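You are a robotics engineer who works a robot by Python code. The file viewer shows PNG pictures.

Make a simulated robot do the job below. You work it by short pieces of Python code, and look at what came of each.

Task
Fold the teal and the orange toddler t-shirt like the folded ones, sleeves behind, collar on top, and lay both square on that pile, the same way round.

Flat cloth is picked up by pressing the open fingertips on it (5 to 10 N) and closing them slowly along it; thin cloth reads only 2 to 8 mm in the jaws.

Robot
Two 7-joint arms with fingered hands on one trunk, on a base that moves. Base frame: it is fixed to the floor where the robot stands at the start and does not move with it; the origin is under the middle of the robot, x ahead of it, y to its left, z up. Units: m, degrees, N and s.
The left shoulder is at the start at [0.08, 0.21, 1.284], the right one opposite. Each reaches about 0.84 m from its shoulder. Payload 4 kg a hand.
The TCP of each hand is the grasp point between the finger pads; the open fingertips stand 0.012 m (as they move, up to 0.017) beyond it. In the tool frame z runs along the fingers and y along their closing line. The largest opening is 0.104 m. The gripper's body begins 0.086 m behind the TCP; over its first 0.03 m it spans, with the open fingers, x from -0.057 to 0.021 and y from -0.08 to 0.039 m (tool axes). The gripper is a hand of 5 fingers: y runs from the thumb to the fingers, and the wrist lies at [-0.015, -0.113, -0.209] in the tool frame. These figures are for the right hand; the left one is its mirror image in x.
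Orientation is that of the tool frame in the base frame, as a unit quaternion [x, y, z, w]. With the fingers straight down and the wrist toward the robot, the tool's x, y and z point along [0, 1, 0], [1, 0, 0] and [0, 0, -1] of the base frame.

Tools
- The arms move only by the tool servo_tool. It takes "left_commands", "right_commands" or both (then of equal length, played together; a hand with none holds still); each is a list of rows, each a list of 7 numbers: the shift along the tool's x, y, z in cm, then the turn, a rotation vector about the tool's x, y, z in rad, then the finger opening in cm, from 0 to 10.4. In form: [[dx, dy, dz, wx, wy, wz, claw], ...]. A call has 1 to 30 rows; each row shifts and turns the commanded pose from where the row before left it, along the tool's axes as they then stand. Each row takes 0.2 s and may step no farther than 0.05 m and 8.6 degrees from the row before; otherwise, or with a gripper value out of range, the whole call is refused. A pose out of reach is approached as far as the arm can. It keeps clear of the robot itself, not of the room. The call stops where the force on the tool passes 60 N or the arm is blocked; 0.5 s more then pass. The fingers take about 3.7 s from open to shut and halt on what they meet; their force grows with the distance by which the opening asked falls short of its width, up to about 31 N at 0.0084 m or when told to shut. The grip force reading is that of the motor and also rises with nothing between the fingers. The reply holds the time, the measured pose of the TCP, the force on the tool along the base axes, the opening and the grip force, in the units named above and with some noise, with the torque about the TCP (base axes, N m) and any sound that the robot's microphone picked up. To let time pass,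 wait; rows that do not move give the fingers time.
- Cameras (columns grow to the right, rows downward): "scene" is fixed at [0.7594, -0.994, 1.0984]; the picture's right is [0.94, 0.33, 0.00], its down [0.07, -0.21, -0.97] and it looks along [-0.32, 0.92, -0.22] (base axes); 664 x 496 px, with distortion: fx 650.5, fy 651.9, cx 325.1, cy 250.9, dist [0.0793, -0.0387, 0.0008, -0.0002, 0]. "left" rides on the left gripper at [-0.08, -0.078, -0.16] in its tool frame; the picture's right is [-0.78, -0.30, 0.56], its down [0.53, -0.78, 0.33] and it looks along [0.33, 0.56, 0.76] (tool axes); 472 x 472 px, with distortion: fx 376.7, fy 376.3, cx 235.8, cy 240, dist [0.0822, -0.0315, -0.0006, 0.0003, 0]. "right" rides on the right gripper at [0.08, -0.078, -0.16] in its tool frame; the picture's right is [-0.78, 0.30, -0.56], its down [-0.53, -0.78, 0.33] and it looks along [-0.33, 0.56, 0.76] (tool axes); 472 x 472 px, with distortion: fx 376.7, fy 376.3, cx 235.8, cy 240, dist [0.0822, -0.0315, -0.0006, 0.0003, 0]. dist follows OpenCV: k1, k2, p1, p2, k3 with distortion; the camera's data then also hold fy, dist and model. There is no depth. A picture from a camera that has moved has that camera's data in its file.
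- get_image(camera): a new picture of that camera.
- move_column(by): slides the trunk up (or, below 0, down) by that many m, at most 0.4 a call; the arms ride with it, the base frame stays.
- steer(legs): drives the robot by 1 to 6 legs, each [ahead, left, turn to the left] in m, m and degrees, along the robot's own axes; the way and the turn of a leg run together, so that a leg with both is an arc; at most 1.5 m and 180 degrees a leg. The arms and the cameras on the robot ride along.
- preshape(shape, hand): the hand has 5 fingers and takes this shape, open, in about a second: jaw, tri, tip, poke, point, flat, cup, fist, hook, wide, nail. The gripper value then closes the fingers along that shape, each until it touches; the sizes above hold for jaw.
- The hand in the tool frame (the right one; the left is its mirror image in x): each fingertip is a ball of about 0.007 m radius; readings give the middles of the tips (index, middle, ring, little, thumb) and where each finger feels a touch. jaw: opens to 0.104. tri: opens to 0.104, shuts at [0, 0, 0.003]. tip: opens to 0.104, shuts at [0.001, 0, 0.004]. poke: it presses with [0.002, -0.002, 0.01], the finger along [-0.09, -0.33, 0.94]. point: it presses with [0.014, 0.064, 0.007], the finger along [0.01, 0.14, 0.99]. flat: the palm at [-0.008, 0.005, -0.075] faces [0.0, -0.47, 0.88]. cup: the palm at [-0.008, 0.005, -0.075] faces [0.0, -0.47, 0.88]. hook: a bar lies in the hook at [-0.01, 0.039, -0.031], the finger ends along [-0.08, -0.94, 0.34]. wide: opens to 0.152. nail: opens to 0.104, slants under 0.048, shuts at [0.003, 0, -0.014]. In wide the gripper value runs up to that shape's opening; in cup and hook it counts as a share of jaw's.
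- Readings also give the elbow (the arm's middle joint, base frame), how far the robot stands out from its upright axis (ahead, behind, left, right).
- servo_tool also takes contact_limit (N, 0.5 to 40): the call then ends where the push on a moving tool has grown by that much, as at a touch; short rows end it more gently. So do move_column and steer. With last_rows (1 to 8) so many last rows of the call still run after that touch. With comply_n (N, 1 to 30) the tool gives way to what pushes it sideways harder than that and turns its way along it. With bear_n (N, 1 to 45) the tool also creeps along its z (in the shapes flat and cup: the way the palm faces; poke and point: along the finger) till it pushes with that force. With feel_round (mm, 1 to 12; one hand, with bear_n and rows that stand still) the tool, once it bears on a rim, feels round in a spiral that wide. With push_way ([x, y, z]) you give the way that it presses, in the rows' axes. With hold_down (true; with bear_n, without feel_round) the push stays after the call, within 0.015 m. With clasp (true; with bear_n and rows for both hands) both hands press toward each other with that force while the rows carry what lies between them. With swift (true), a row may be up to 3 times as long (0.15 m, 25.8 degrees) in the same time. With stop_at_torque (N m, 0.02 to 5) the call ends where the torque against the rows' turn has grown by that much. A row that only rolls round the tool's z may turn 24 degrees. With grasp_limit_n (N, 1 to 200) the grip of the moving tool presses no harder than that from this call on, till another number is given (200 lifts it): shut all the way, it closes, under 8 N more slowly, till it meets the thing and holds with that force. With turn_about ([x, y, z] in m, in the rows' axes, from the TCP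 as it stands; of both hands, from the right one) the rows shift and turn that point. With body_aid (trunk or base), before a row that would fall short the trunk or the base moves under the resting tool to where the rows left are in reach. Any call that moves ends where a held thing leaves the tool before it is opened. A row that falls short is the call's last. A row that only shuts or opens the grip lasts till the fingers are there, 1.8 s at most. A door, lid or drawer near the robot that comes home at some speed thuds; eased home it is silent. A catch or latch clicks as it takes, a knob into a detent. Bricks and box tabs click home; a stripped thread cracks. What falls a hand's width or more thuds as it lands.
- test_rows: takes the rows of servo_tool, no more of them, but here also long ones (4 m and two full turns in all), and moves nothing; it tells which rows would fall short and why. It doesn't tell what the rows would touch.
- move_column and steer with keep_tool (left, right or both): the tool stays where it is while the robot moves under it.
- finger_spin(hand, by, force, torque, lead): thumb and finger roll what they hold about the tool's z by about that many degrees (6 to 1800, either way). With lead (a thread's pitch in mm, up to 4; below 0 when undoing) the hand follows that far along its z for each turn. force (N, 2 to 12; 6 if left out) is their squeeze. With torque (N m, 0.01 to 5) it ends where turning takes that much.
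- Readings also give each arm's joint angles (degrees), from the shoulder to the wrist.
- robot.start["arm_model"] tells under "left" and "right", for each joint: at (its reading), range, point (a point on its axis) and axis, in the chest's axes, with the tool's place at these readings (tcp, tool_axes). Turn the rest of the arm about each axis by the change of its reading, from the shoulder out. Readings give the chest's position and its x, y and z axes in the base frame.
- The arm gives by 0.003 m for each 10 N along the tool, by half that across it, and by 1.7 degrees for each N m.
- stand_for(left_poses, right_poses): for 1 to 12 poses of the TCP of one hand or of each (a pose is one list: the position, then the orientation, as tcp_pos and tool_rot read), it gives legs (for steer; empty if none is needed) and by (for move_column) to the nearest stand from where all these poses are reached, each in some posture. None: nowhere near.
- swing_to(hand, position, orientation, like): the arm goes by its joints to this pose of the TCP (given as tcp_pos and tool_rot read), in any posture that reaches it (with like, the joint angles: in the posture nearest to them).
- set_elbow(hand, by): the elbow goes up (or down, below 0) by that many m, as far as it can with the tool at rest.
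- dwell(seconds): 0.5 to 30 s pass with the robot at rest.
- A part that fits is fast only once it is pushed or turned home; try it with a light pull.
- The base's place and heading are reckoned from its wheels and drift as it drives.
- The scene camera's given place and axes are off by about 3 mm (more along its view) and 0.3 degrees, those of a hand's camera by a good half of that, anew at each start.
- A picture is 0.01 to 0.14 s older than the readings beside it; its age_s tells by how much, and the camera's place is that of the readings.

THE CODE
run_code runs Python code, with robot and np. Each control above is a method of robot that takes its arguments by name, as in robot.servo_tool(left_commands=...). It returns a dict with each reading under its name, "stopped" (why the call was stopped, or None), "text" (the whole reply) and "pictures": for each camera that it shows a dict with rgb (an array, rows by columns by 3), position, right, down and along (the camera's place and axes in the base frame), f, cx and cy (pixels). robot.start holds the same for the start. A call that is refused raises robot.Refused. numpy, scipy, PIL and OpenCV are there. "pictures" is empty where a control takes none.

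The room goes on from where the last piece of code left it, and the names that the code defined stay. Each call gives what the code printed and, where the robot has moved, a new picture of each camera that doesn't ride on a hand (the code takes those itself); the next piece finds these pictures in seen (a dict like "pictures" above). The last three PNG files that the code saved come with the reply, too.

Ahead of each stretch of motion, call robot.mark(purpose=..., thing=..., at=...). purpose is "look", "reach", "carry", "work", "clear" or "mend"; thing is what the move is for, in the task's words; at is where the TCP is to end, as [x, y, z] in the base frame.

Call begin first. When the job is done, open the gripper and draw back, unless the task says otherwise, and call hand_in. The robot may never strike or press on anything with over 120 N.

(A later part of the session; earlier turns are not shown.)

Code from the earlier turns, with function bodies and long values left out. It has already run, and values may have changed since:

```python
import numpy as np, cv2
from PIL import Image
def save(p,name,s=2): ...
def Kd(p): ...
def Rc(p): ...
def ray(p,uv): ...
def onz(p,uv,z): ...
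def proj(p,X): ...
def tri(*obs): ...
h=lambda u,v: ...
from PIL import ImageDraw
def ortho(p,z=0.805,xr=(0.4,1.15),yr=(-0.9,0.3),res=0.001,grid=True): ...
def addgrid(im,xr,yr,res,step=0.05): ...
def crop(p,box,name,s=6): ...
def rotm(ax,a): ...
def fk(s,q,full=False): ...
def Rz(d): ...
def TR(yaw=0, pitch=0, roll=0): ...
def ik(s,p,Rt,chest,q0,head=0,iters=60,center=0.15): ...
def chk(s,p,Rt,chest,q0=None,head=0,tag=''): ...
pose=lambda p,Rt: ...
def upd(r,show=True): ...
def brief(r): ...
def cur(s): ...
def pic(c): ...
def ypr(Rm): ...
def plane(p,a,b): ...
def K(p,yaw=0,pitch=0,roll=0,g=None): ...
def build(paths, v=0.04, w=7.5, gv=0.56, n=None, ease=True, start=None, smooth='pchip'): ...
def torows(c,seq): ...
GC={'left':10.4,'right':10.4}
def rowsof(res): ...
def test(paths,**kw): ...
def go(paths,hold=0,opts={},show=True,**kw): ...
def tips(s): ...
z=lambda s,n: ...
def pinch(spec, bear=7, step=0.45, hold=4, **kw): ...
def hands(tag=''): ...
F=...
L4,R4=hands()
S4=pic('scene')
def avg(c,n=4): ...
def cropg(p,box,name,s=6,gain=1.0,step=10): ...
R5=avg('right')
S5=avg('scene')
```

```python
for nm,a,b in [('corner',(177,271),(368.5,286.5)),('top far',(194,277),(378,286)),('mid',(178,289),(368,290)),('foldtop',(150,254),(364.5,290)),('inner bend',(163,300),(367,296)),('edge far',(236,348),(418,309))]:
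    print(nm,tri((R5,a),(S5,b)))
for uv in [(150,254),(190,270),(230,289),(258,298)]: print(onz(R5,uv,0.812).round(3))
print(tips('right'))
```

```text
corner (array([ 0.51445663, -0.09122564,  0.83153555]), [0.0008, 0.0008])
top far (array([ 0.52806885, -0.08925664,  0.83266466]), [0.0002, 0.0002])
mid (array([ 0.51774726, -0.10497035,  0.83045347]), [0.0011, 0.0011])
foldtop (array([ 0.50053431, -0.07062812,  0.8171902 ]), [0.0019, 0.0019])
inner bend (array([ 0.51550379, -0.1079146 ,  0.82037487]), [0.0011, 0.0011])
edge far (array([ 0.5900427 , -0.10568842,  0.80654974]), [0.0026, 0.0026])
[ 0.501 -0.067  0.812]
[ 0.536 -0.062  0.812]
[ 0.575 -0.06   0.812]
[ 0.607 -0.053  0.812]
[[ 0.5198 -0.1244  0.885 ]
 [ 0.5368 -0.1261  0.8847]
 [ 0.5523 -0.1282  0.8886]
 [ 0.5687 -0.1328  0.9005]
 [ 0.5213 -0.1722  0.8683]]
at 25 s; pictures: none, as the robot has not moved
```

```python
robot.mark(purpose='mend',thing='teal t-shirt: curled hem corner',at=[0.524,-0.099,0.830])
r=go({'right':[K((0.524,-0.101,0.858),89,4,0,3.3),K((0.524,-0.099,0.830),89,0,0,3.3)]},v=0.02,show=False)
r=go({'right':[K((0.524,-0.101,0.830),89,0,0,0)]},gv=2,ease=False,n=1,hold=1)
print(tips('right'))
R6=pic('right'); S6=pic('scene'); cropg(R6,(150,230,330,400),'a.png',5,1.6); cropg(S6,(335,255,455,330),'b.png',9,1.6)
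```

```text
t 28.0 stopped None
  left [0.7902, -0.2155, 0.8911] ypr [-85.1, -15.1, 9.9] F [1.0, -0.7, -2.1] w 0.033 gf 0.1 q [-21, 58, -15, 44, 26, -81, -57] elb [0.517, -0.003, 1.047]
  right [0.5239, -0.1007, 0.8306] ypr [89.2, -0.0, 0.1] F [1.5, 0.3, 1.0] w 0.0093 gf 0.1 q [44, 36, -97, 105, 54, -66, -31] elb [0.401, -0.476, 0.98]
   err right [-0.0001  0.0003  0.0006]
right joints allow a turn about the tool's z of: [120.0, -60.0]
[[ 0.5183 -0.089   0.8265]
 [ 0.5353 -0.0876  0.8271]
 [ 0.5511 -0.0862  0.8306]
 [ 0.5678 -0.0866  0.8432]
 [ 0.5237 -0.1141  0.8269]]
at 29 s; pictures: scene, a.png, b.png
```

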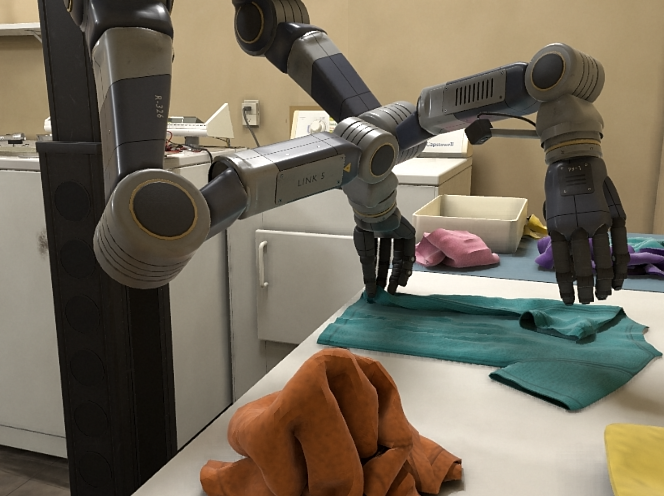

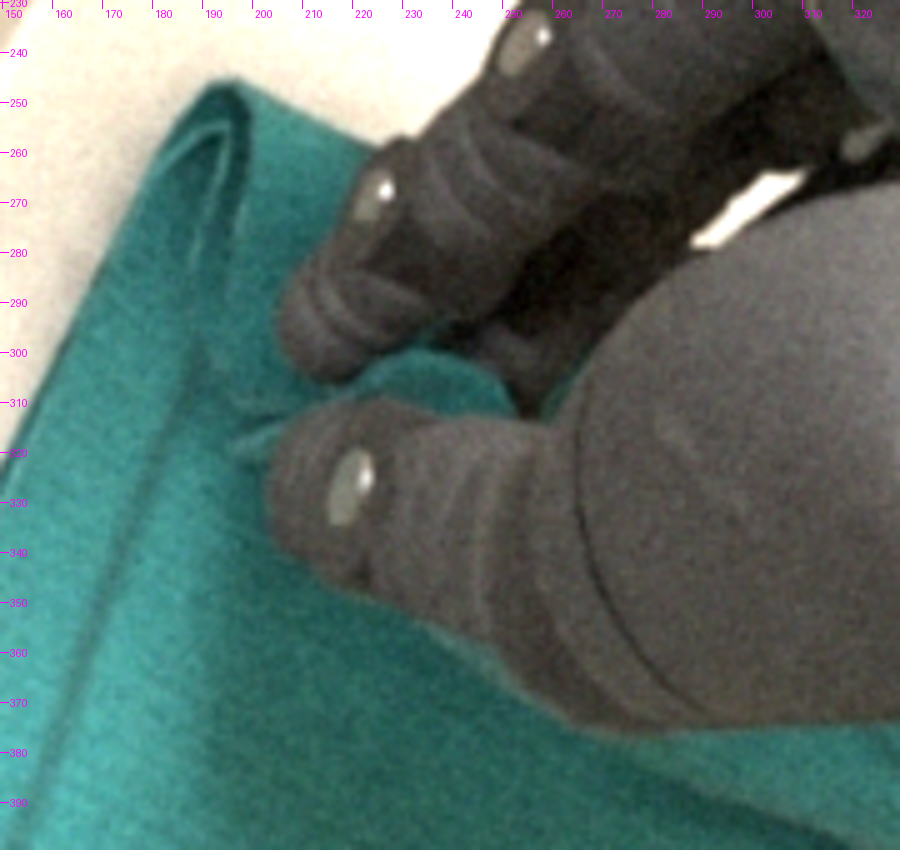

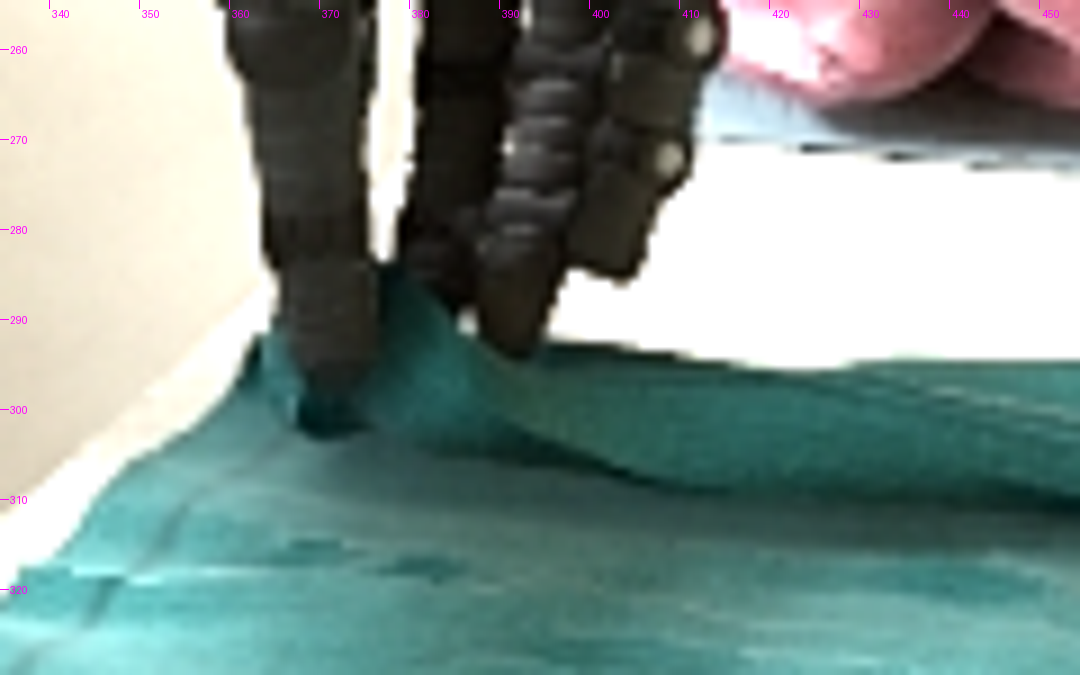

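```python
robot.mark(purpose='mend',thing='teal t-shirt: straighten the hem end of the left flap',at=[0.52,-0.085,0.825])
r=go({'right':[K((0.522,-0.088,0.862),89,4,0,0),K((0.518,-0.045,0.868),89,8,0,0)]},v=0.014)
R6=pic('right'); S6=pic('scene'); cropg(R6,(100,200,350,450),'a.png',4,1.6); cropg(S6,(305,235,664,400),'b.png',4,1.3,20)
```

```text
t 31.3 stopped None
  left [0.7902, -0.2154, 0.8911] ypr [-85.1, -15.1, 9.9] F [0.9, -0.9, -2.0] w 0.033 gf 0.1 q [-21, 58, -15, 44, 26, -81, -57] elb [0.517, -0.003, 1.047]
  right [0.5188, -0.0446, 0.8674] ypr [88.7, 7.8, 0.1] F [0.0, -0.8, 0.7] w 0.0 gf 31.2 q [34, 34, -89, 106, 54, -63, -27] elb [0.414, -0.449, 0.973]
   err right [ 0.0008  0.0004 -0.0006]
right joints allow a turn about the tool's z of: [100.0, -40.0]
at 32 s; pictures: scene, a.png, b.png
```

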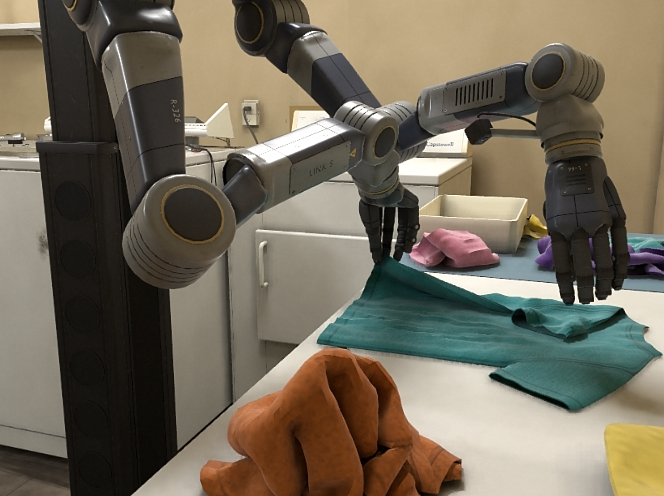

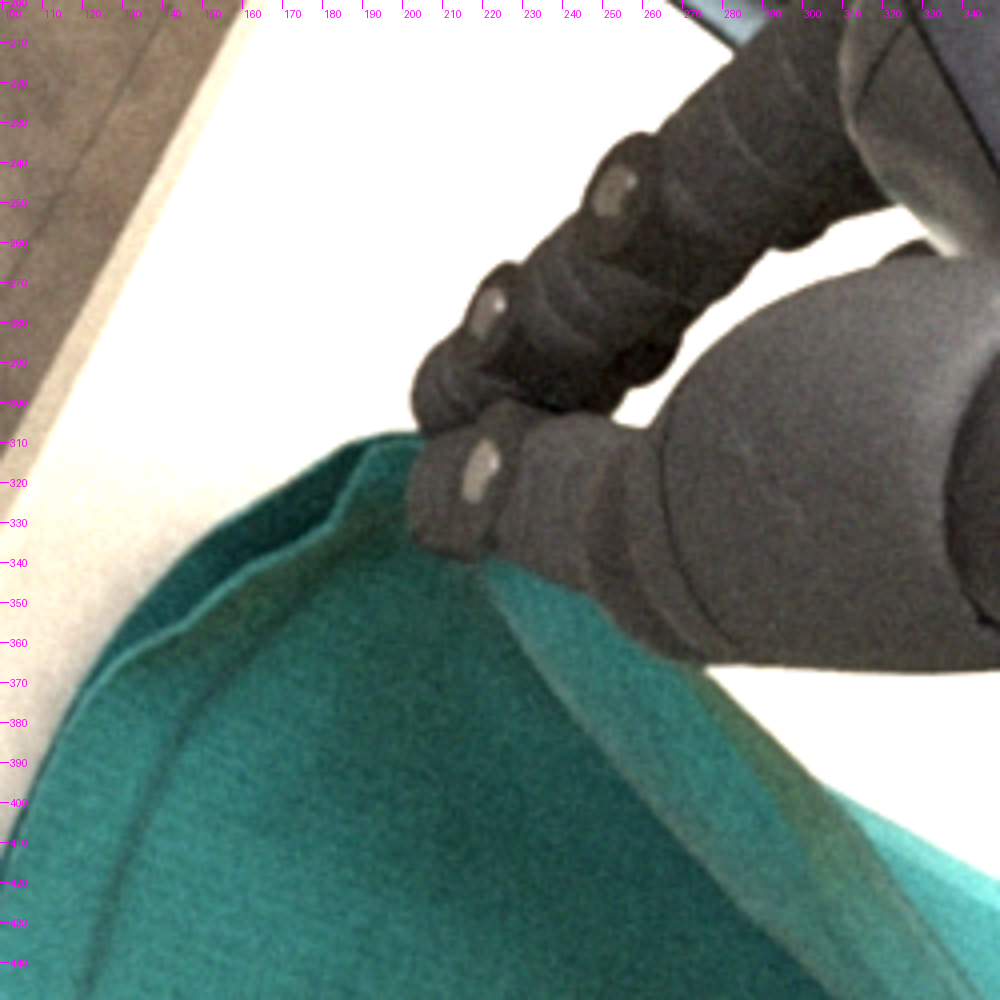

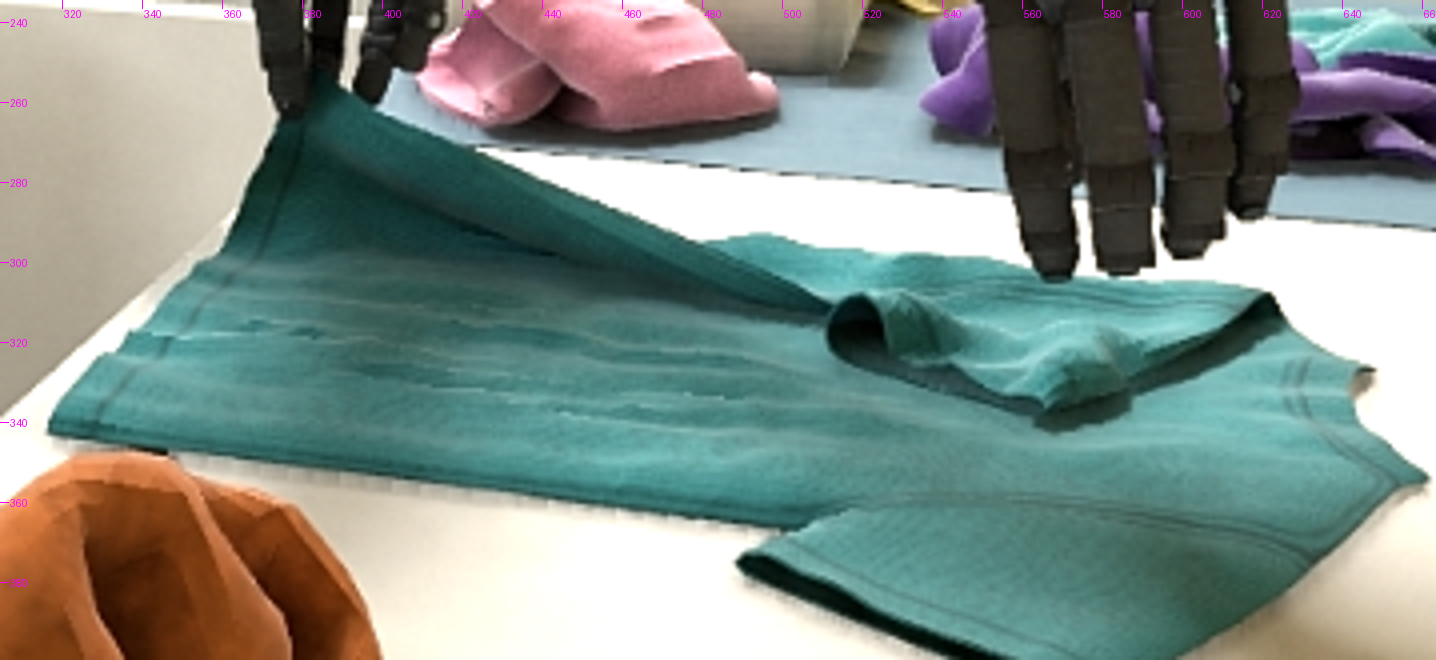

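```python
r=go({'right':[K((0.518,-0.048,0.852),89,26,0,0),K((0.517,-0.064,0.836),89,36,0,0),K((0.517,-0.084,0.826),89,38,0,0)]},v=0.012,w=6)
R6=pic('right'); S6=pic('scene'); cropg(R6,(100,200,350,450),'a.png',4,1.6); cropg(S6,(305,235,664,400),'b.png',4,1.3,20)
Image.fromarray(ortho(R6,0.81,(0.45,0.75),(-0.2,0.1),0.0005)).save('c.png')
```

```text
t 33.7 stopped None
  left [0.7901, -0.2157, 0.8912] ypr [-85.1, -15.1, 9.9] F [1.0, -1.0, -2.1] w 0.033 gf 0.1 q [-21, 58, -15, 44, 26, -81, -57] elb [0.517, -0.003, 1.047]
  right [0.5173, -0.0846, 0.8257] ypr [89.1, 38.3, -0.2] F [-0.4, -0.5, 1.1] w 0.0 gf 30.9 q [83, 26, -120, 92, 103, -52, -93] elb [0.288, -0.483, 0.959]
   err right [ 0.0003 -0.0006 -0.0003]
right joints allow a turn about the tool's z of: [30.0, -260.0]
at 34 s; pictures: scene, a.png, b.png, c.png
```

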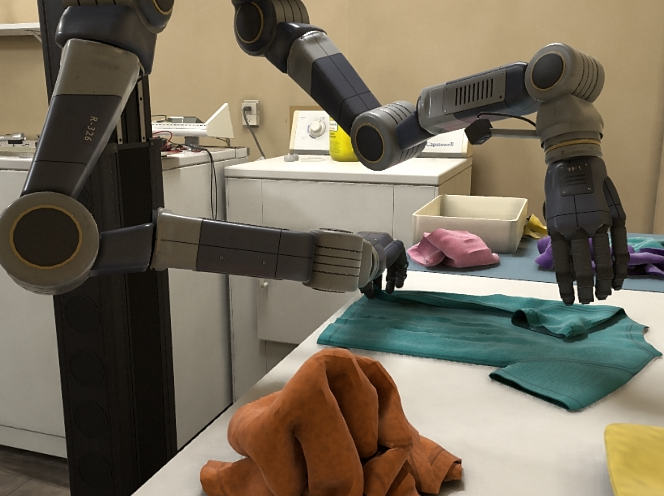

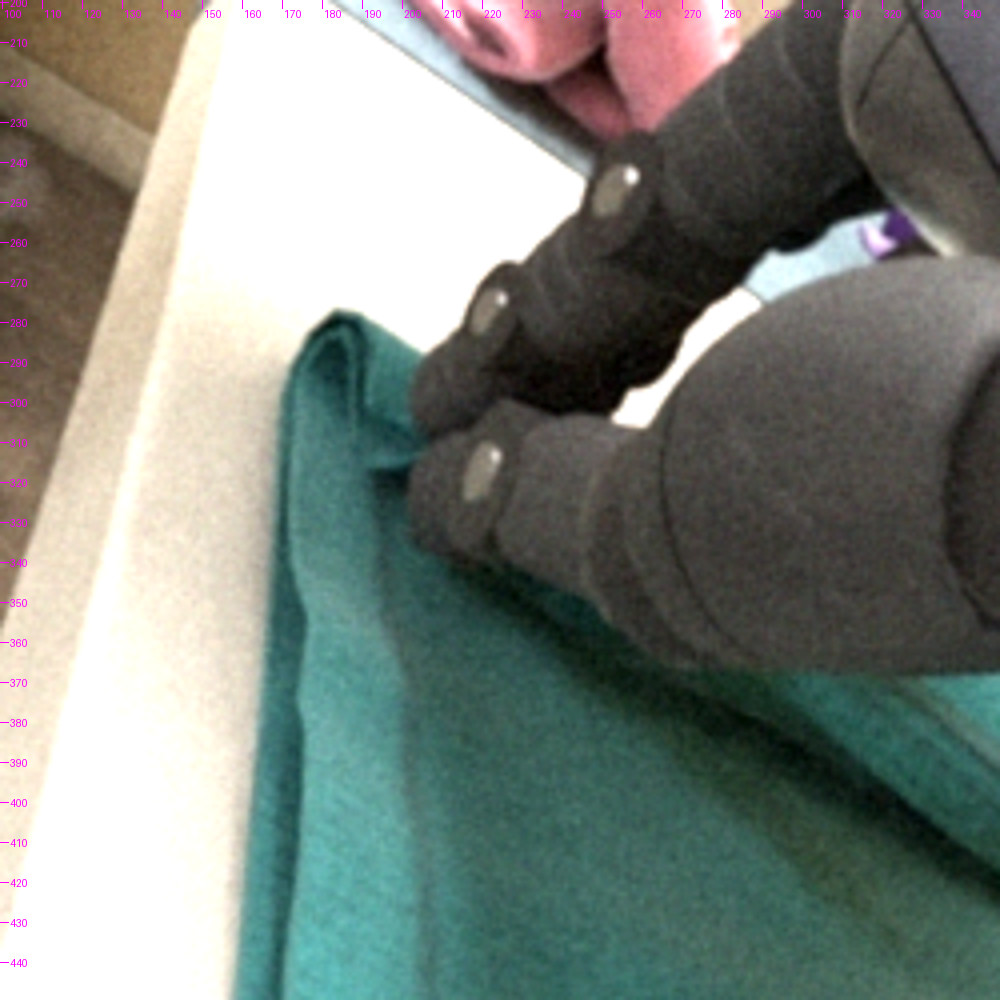

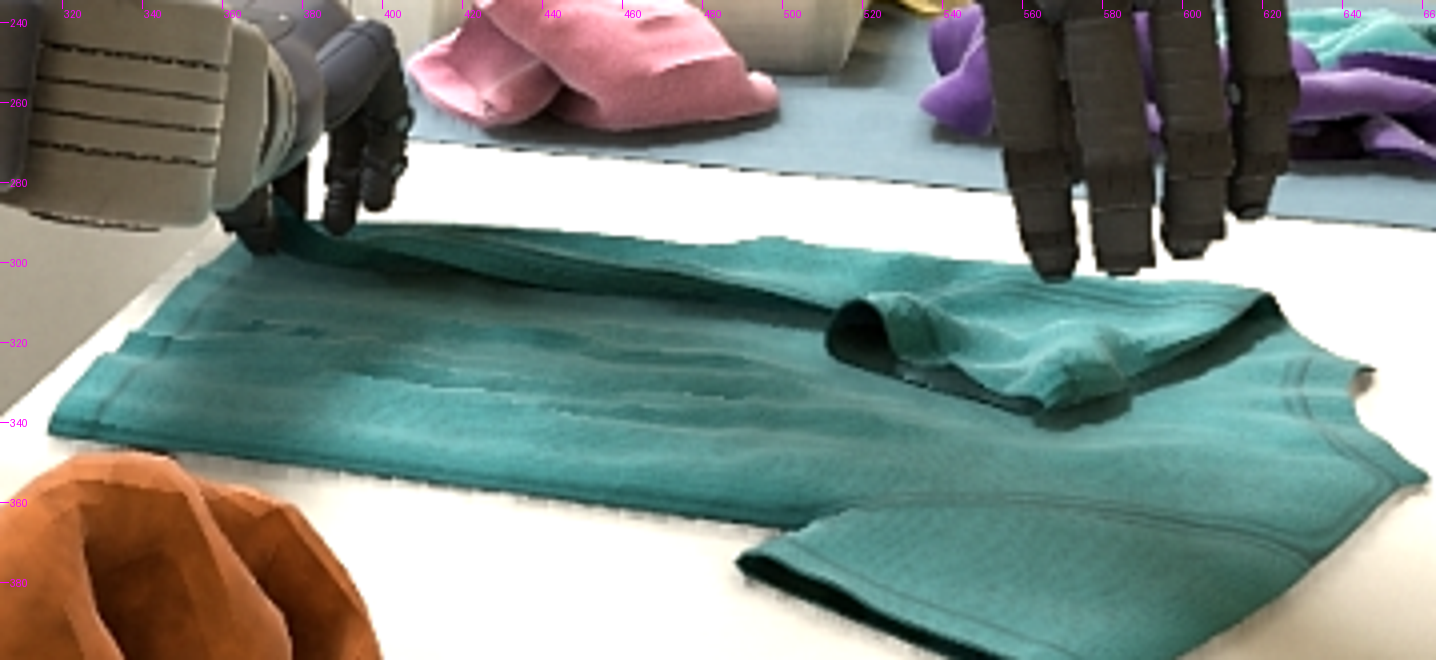

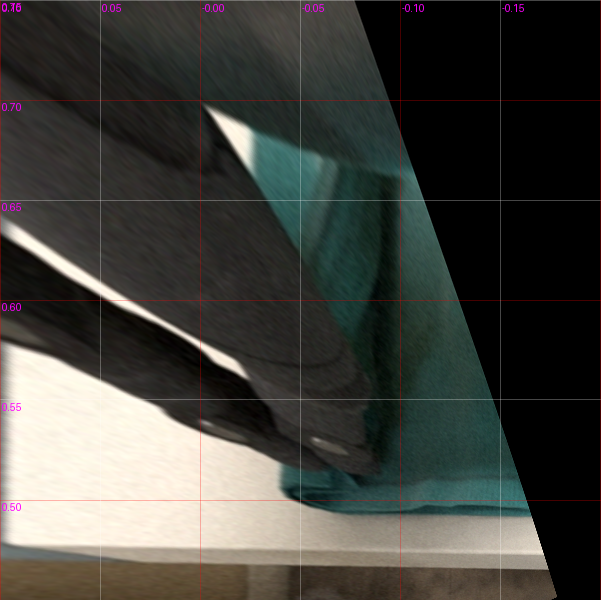

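```python
robot.mark(purpose='clear',thing='teal t-shirt: let go and stroke the left flap',at=[0.53,-0.2,0.89])
r=go({'right':[K((0.517,-0.090,0.828),89,30,0,1.5),K((0.517,-0.108,0.826),89,10,0,2.2),K((0.517,-0.135,0.825),89,-5,0,2.4),K((0.53,-0.19,0.875),80,-5,0,3.0)]},v=0.02,gv=0.5,w=7,show=False)
robot.mark(purpose='reach',thing='teal t-shirt: right sleeve and hem corner',at=[0.78,-0.335,0.815])
A={'left':[K((0.70,-0.12,0.97),-75,-5,5,3.3),K((0.60,-0.09,0.98),-65,0,0,3.3)],
   'right':[K((0.56,-0.30,0.96),68,-5,0,3.3),K((0.66,-0.34,0.99),65,0,-5,3.5)]}
test(A);
```

```text
9 rows: every row is in reach
left fingertips at the last pose, as now bent (base frame): [[0.605, -0.115, 0.976], [0.62, -0.108, 0.976], [0.636, -0.101, 0.98], [0.65, -0.096, 0.992], [0.589, -0.067, 0.976]]
right fingertips at the last pose, as now bent (base frame): [[0.665, -0.318, 0.986], [0.68, -0.325, 0.987], [0.694, -0.331, 0.993], [0.708, -0.335, 1.006], [0.651, -0.361, 0.988]]
at 37 s; pictures: scene
```

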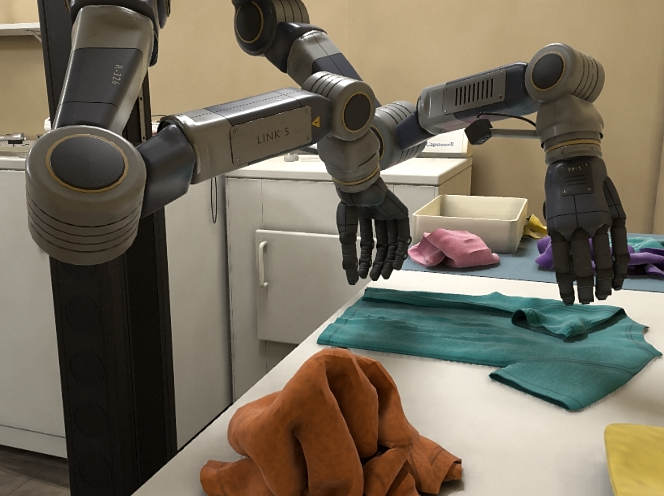

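```python
r=go(A,v=0.035)
L7,R7=hands(); S7=pic('scene')
def views(ps,z=0.808,xr=(0.45,0.95),yr=(-0.42,0.08),res=0.0007,name='a.png',gain=1.25):
    ims=[]
    for p in ps:
        q=dict(p); q['rgb']=np.clip(p['rgb'].astype(float)*gain,0,255); ims.append(ortho(q,z,xr,yr,res))
    Image.fromarray(np.hstack(ims)).save(name)
views([L7,R7]); views([S7],name='b.png')
```

```text
t 39.3 stopped None
  left [0.5998, -0.0899, 0.98] ypr [-64.8, 0.0, 0.1] F [0.2, -0.4, -0.3] w 0.0318 gf 0.2 q [-9, 25, -4, 116, 32, -112, -32] elb [0.395, 0.064, 0.944]
  right [0.6607, -0.3399, 0.9903] ypr [65.0, -0.2, -5.0] F [-0.3, -0.2, -0.6] w 0.0357 gf 0.1 q [66, 63, -72, 105, 83, -79, -36] elb [0.376, -0.59, 1.082]
   err left [-0.0002  0.0001 -0.    ]
   err right [0.0007 0.0001 0.0003]
left joints allow a turn about the tool's z of: [180.0, -250.0]
right joints allow a turn about the tool's z of: [100.0, -160.0]
at 39 s; pictures: scene, hands.png, a.png, b.png
```

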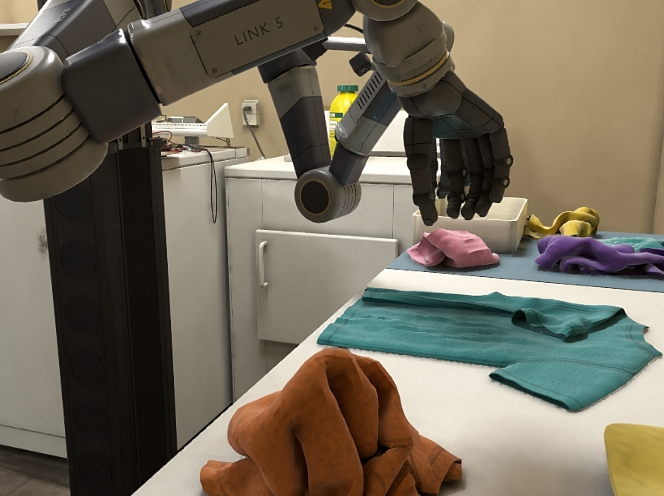

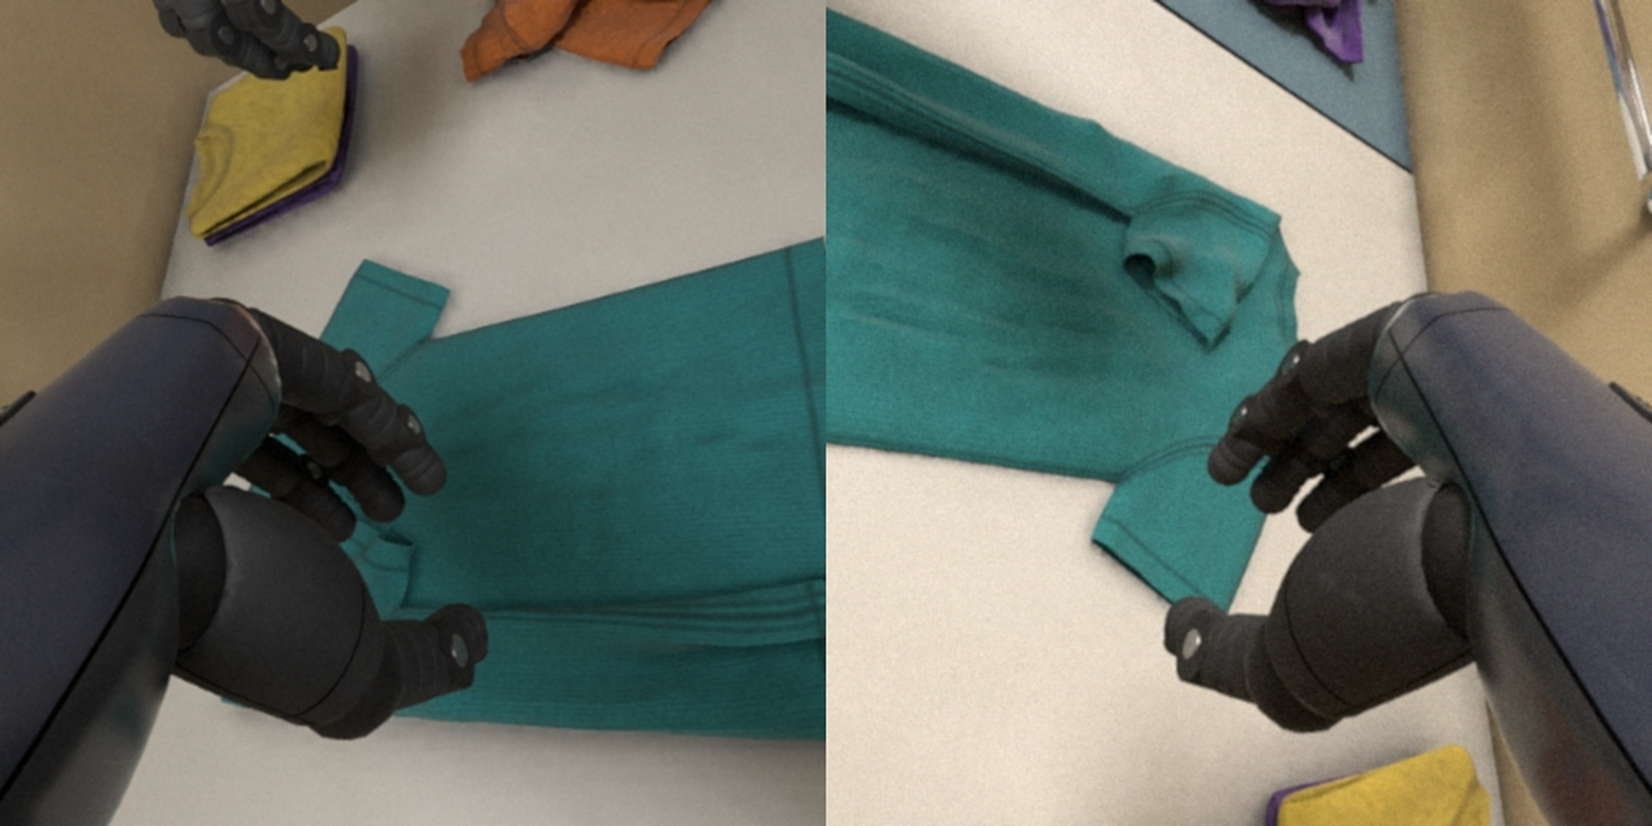

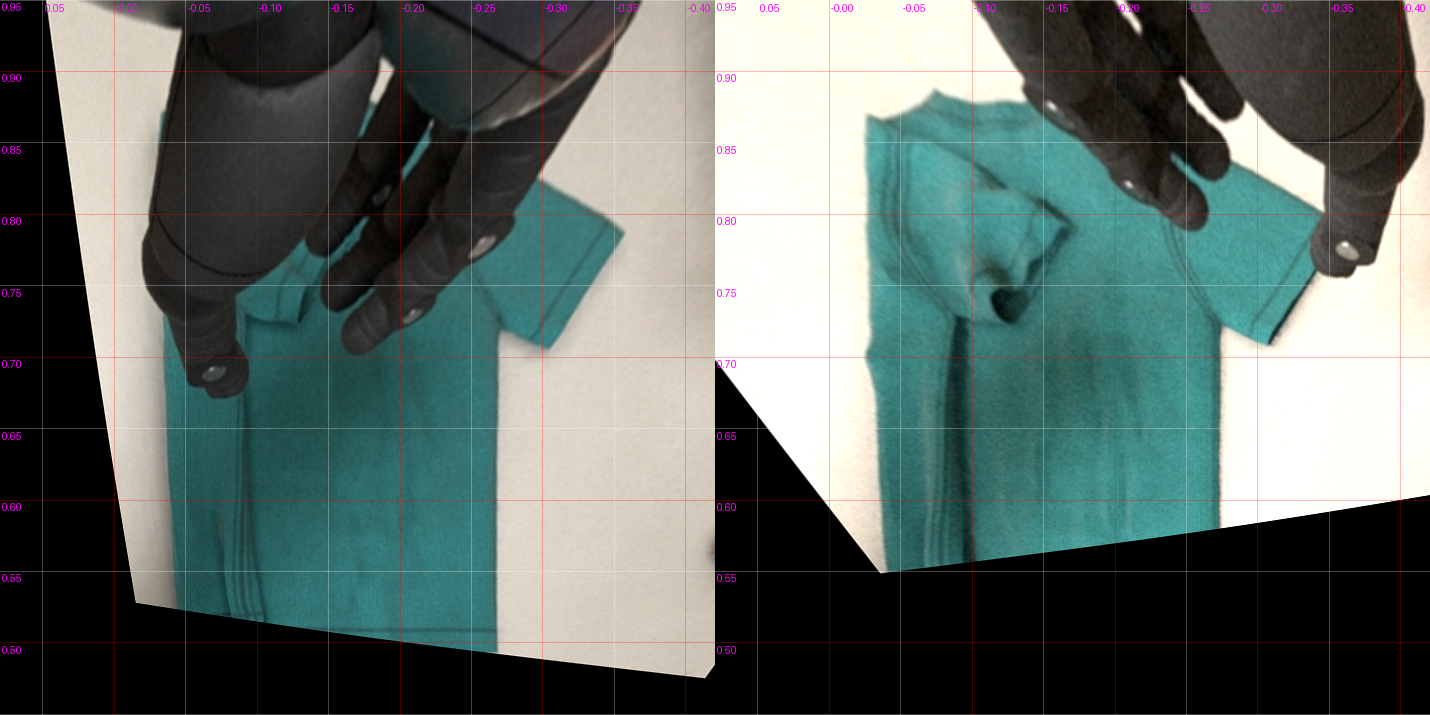

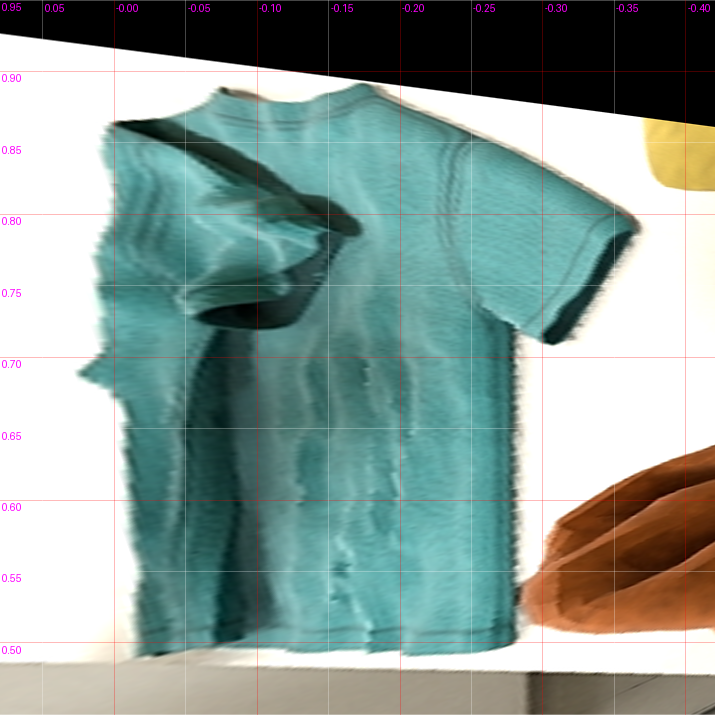

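```python
A={'left':[K((0.530,-0.225,0.89),-85,0,0,3.3),K((0.513,-0.258,0.835),-90,-1,0,3.3),K((0.513,-0.258,0.815),-90,-1,0,3.3)],
   'right':[K((0.765,-0.338,0.89),77,2,-9,3.5),K((0.776,-0.336,0.836),80,4,-10,3.5),K((0.776,-0.336,0.817),80,4,-10,3.5)]}
t=test(A,v=0.03)
if 'every row is in reach' in t['text']:
    r=go(A,v=0.03)
    r=upd(robot.servo_tool(left_commands=z('left',3),right_commands=z('right',3),bear_n=7)); print(tips('left'),tips('right'))
    L8,R8=hands()
```

```text
11 rows: every row is in reach
left fingertips at the last pose, as now bent (base frame): [[0.506, -0.282, 0.81], [0.523, -0.282, 0.81], [0.54, -0.282, 0.814], [0.556, -0.284, 0.826], [0.513, -0.234, 0.812]]
right fingertips at the last pose, as now bent (base frame): [[0.775, -0.311, 0.814], [0.792, -0.314, 0.817], [0.807, -0.317, 0.824], [0.819, -0.318, 0.839], [0.772, -0.361, 0.813]]
t 42.4 stopped None
  left [0.5124, -0.258, 0.8149] ypr [-90.1, -0.9, -0.3] F [0.3, -1.9, -0.9] w 0.0318 gf 0.0 q [-27, 13, -20, 93, 29, -78, -42] elb [0.335, 0.063, 0.927]
  right [0.776, -0.3366, 0.8182] ypr [79.9, 4.2, -10.0] F [-1.6, -1.0, 0.5] w 0.0357 gf 0.1 q [46, 52, -72, 60, 88, -65, -85] elb [0.436, -0.521, 1.035]
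   err left [-0.0006  0.     -0.0001]
   err right [ 0.     -0.0006  0.0012]
left joints allow a turn about the tool's z of: [160.0, -130.0]
right joints allow a turn about the tool's z of: [250.0, -100.0]
t 43.5 stopped None
  left [0.5125, -0.2586, 0.8124] ypr [-90.0, -1.0, -0.2] F [-1.4, -0.7, 8.8] w 0.0328 gf 0.0 q [-27, 13, -20, 92, 29, -78, -42] elb [0.336, 0.063, 0.928]
  right [0.7769, -0.3362, 0.8144] ypr [79.9, 4.1, -10.1] F [-1.6, -1.2, 3.7] w 0.0361 gf 0.0 q [45, 52, -71, 58, 88, -65, -85] elb [0.4381, -0.519, 1.034]
[[ 0.5066 -0.2811  0.8082]
 [ 0.5234 -0.2821  0.8081]
 [ 0.5404 -0.2825  0.8127]
 [ 0.5551 -0.2843  0.8238]
 [ 0.5127 -0.2328  0.8098]] [[ 0.7758 -0.3104  0.8124]
 [ 0.7924 -0.3133  0.8142]
 [ 0.8083 -0.3169  0.8209]
 [ 0.8202 -0.3183  0.8347]
 [ 0.7734 -0.3603  0.8093]]
at 44 s; pictures: scene, hands.png
```

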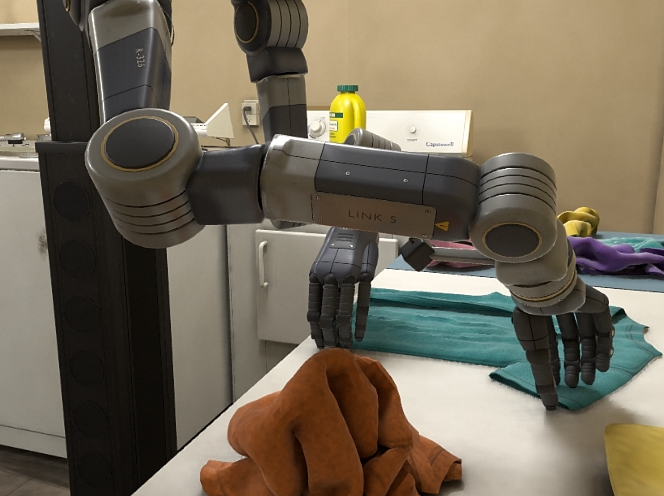

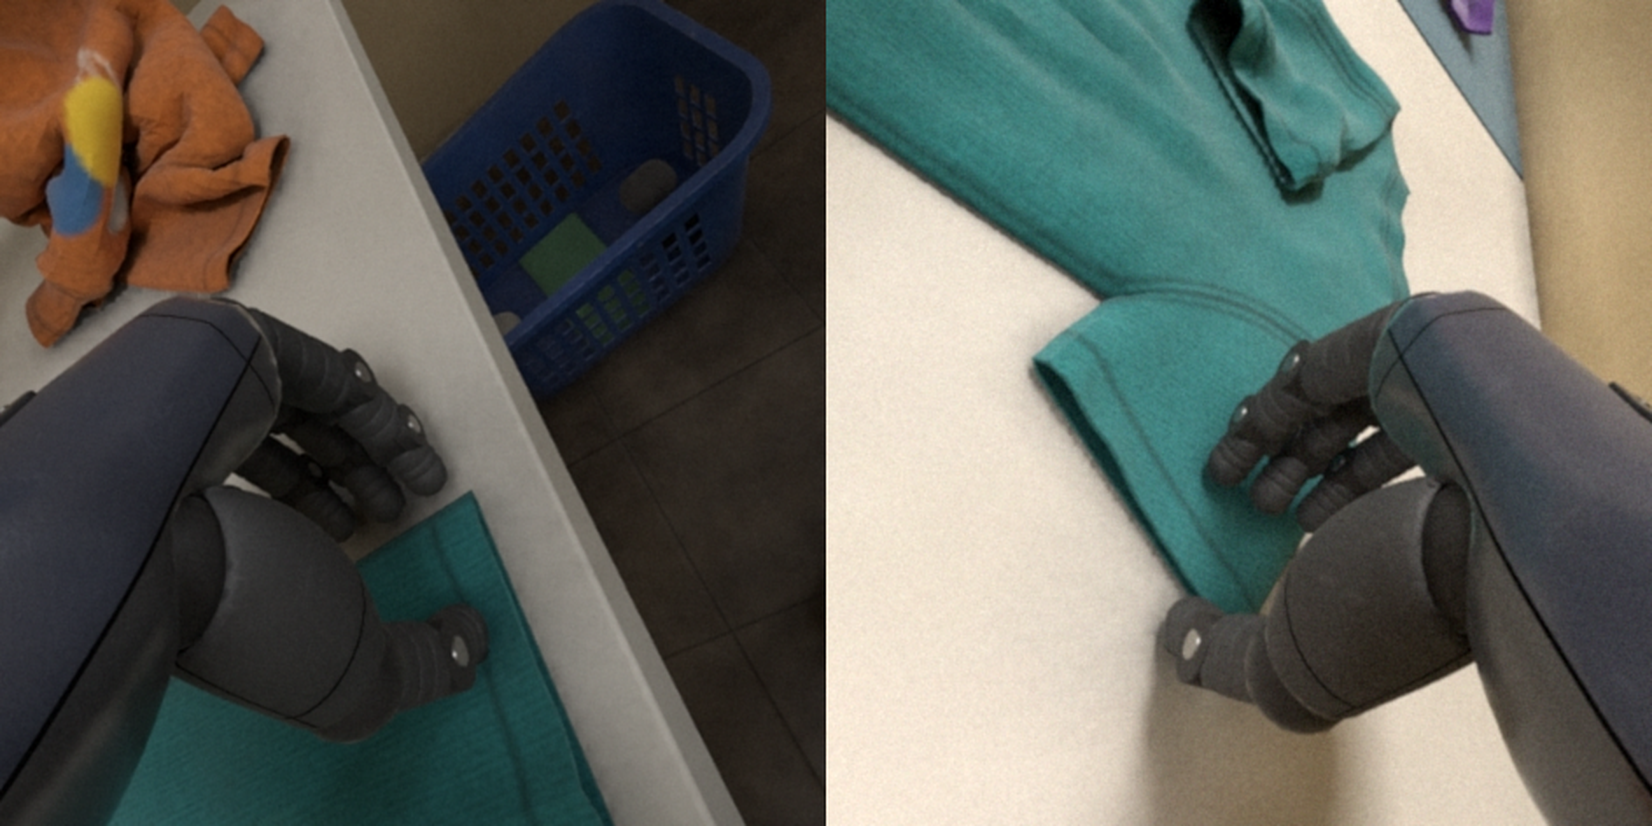

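```python
def pinch(spec,bear=7,step=0.45,hold=4,pre=0,**kw):
    n=int(np.ceil(max((GC[s]-1.3)/step for s in spec))); rw={}
    for s,sh in spec.items():
        p,Rm,_=cur(s); yh=Rm[:,1].copy(); yh[2]=0; yh/=np.linalg.norm(yh); d=Rm.T@yh
        gs=list(np.linspace(GC[s],1.3,n+1)[1:])+[0,0]; dg=[(GC[s]-1.3)/n]*n+[0.4,0.4]
        rw[s+'_commands']=[[0,0,0,0,0,0,GC[s]]]*pre+[[float(x) for x in np.r_[d*sh*e/2,0,0,0,g]] for g,e in zip(gs,dg)]+[[0,0,0,0,0,0,0]]*hold
    r=upd(robot.servo_tool(**rw,bear_n=bear,**kw))
    for s in spec: GC[s]=0
    print([l for l in r['text'].split('\n') if 'touch' in l or 'feel' in l])
    return r
robot.mark(purpose='work',thing='teal t-shirt: pinch right sleeve and hem corner',at=[0.778,-0.32,0.814])
r=pinch({'left':-1,'right':1},pre=2); print(tips('left'),tips('right'))
L9,R9=hands(); S9=pic('scene'); views([L9,R9],xr=(0.45,0.95),yr=(-0.45,0.0))
```

```text
t 46.1 stopped stopped in row 11 (right hand): the held thing left the tool; the commanded pose is now the measured one
  left [0.5122, -0.2464, 0.8124] ypr [-90.1, -0.2, -0.2] F [0.2, -2.5, 1.7] w 0.0052 gf 31.0 q [-26, 11, -19, 95, 29, -78, -44] elb [0.326, 0.069, 0.926]
  right [0.782, -0.3202, 0.8137] ypr [79.8, 4.8, -10.1] F [0.6, 0.5, 4.9] w 0.0 gf 0.0 q [43, 52, -71, 58, 88, -64, -84] elb [0.443, -0.512, 1.032]
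['left_touch: [[-0.0071, 0.0133, 0.0117], -, -, -, -]']
[[ 0.5011 -0.2589  0.8083]
 [ 0.5236 -0.2525  0.8103]
 [ 0.5398 -0.2524  0.8117]
 [ 0.5558 -0.2543  0.8247]
 [ 0.5087 -0.2475  0.8146]] [[ 0.7789 -0.3111  0.809 ]
 [ 0.7951 -0.3161  0.8111]
 [ 0.81   -0.3233  0.8178]
 [ 0.822  -0.3255  0.8333]
 [ 0.7831 -0.3229  0.8112]]
at 47 s; pictures: scene, hands.png, a.png
```

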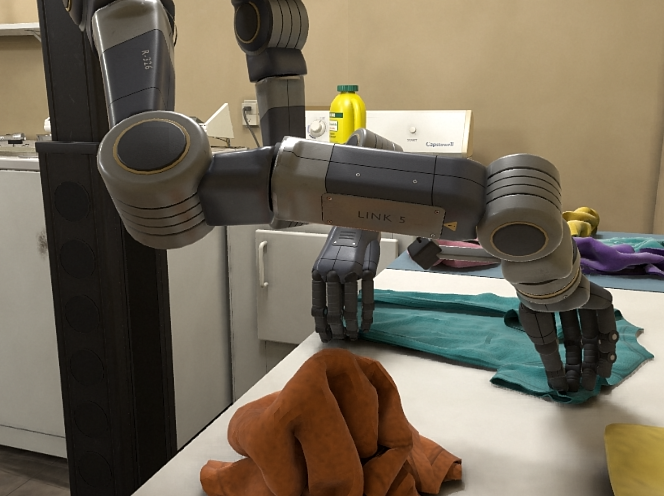

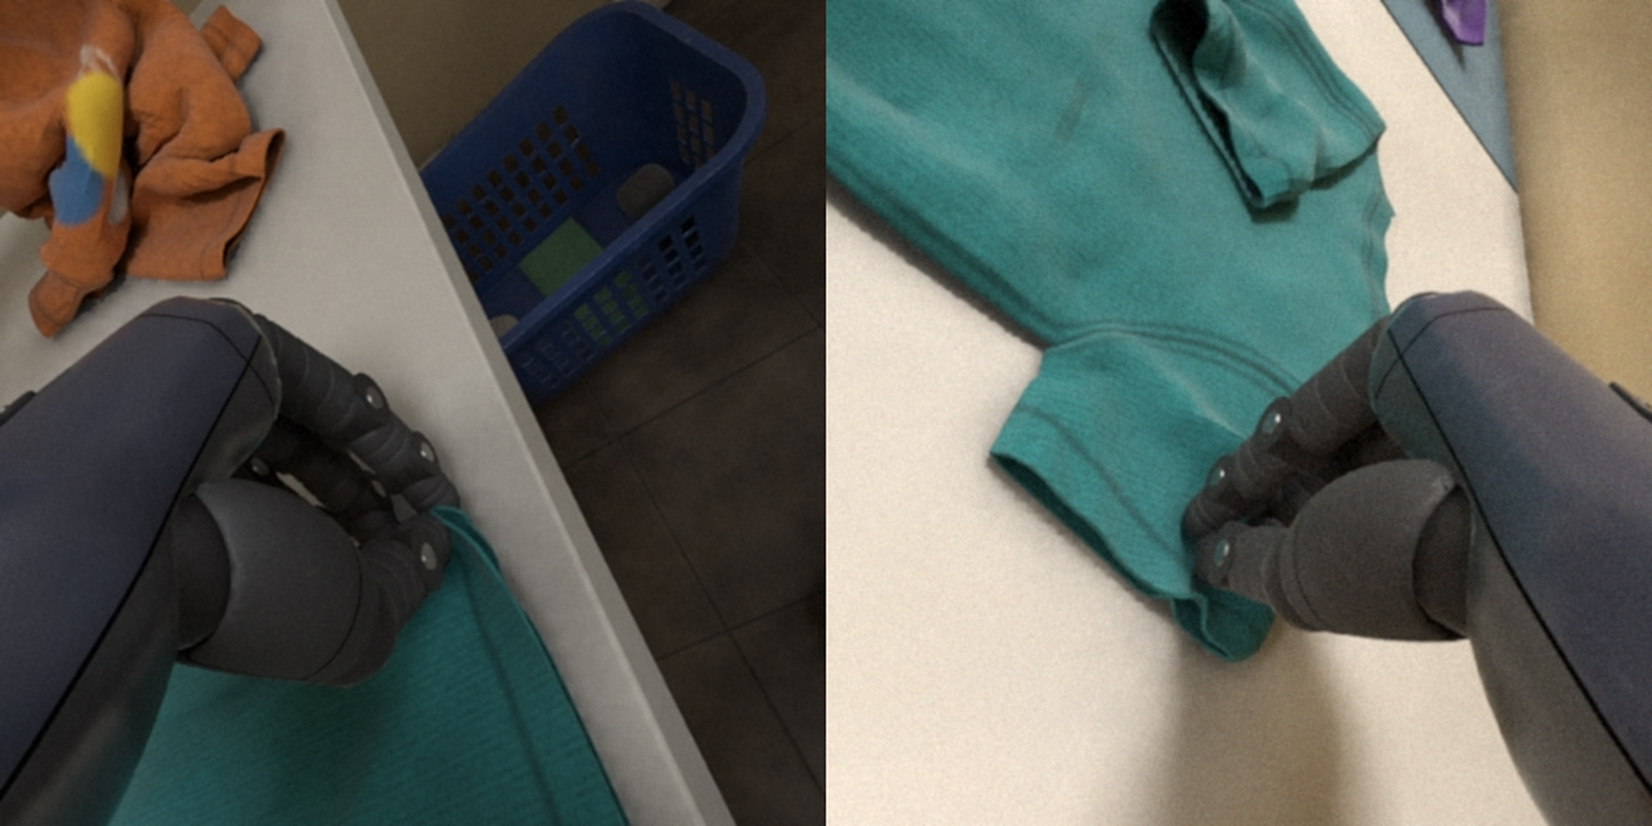

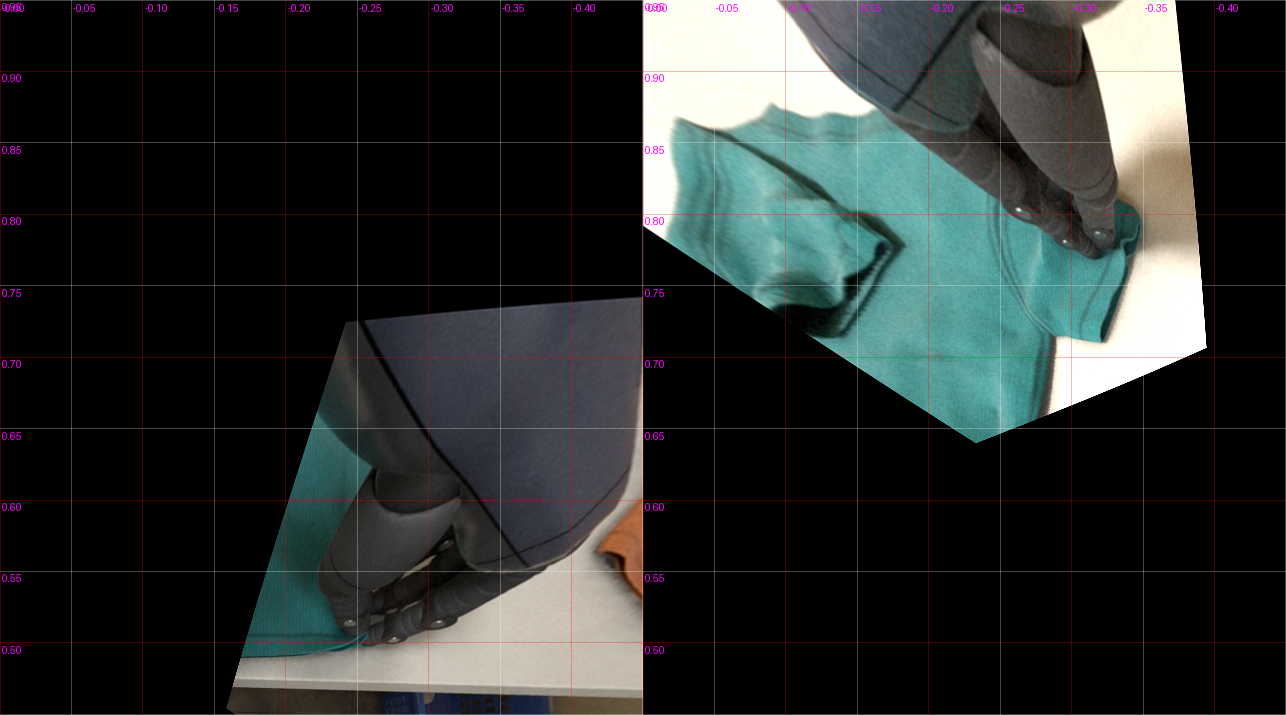

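```python
robot.mark(purpose='mend',thing='teal t-shirt: pinch the right sleeve again',at=[0.782,-0.30,0.814])
r=go({'right':[K((0.782,-0.320,0.830),80,2,-8,0.1),K((0.782,-0.312,0.832),82,1,-6,4.0),K((0.783,-0.312,0.816),82,1,-6,4.0)]},v=0.012,gv=0.56,ease=False,show=False)
r=upd(robot.servo_tool(right_commands=z('right',5),bear_n=9)); print(tips('right'))
R10=pic('right'); cropg(R10,(80,170,380,440),'a.png',3,1.3,20)
```

```text
t 50.3 stopped None
  left [0.511, -0.2464, 0.8132] ypr [-90.2, -0.2, -0.2] F [0.3, -0.5, 3.2] w 0.0012 gf 30.9 q [-26, 11, -19, 95, 30, -79, -44] elb [0.326, 0.069, 0.926]
  right [0.7824, -0.3127, 0.8134] ypr [82.1, 0.8, -6.0] F [-0.2, -1.3, 8.8] w 0.0404 gf 0.0 q [37, 55, -70, 53, 87, -68, -82] elb [0.469, -0.502, 1.047]
[[ 0.7802 -0.2847  0.8095]
 [ 0.7965 -0.2875  0.8107]
 [ 0.8138 -0.2888  0.8161]
 [ 0.828  -0.2895  0.8303]
 [ 0.7794 -0.3407  0.8093]]
at 50 s; pictures: scene, a.png
```

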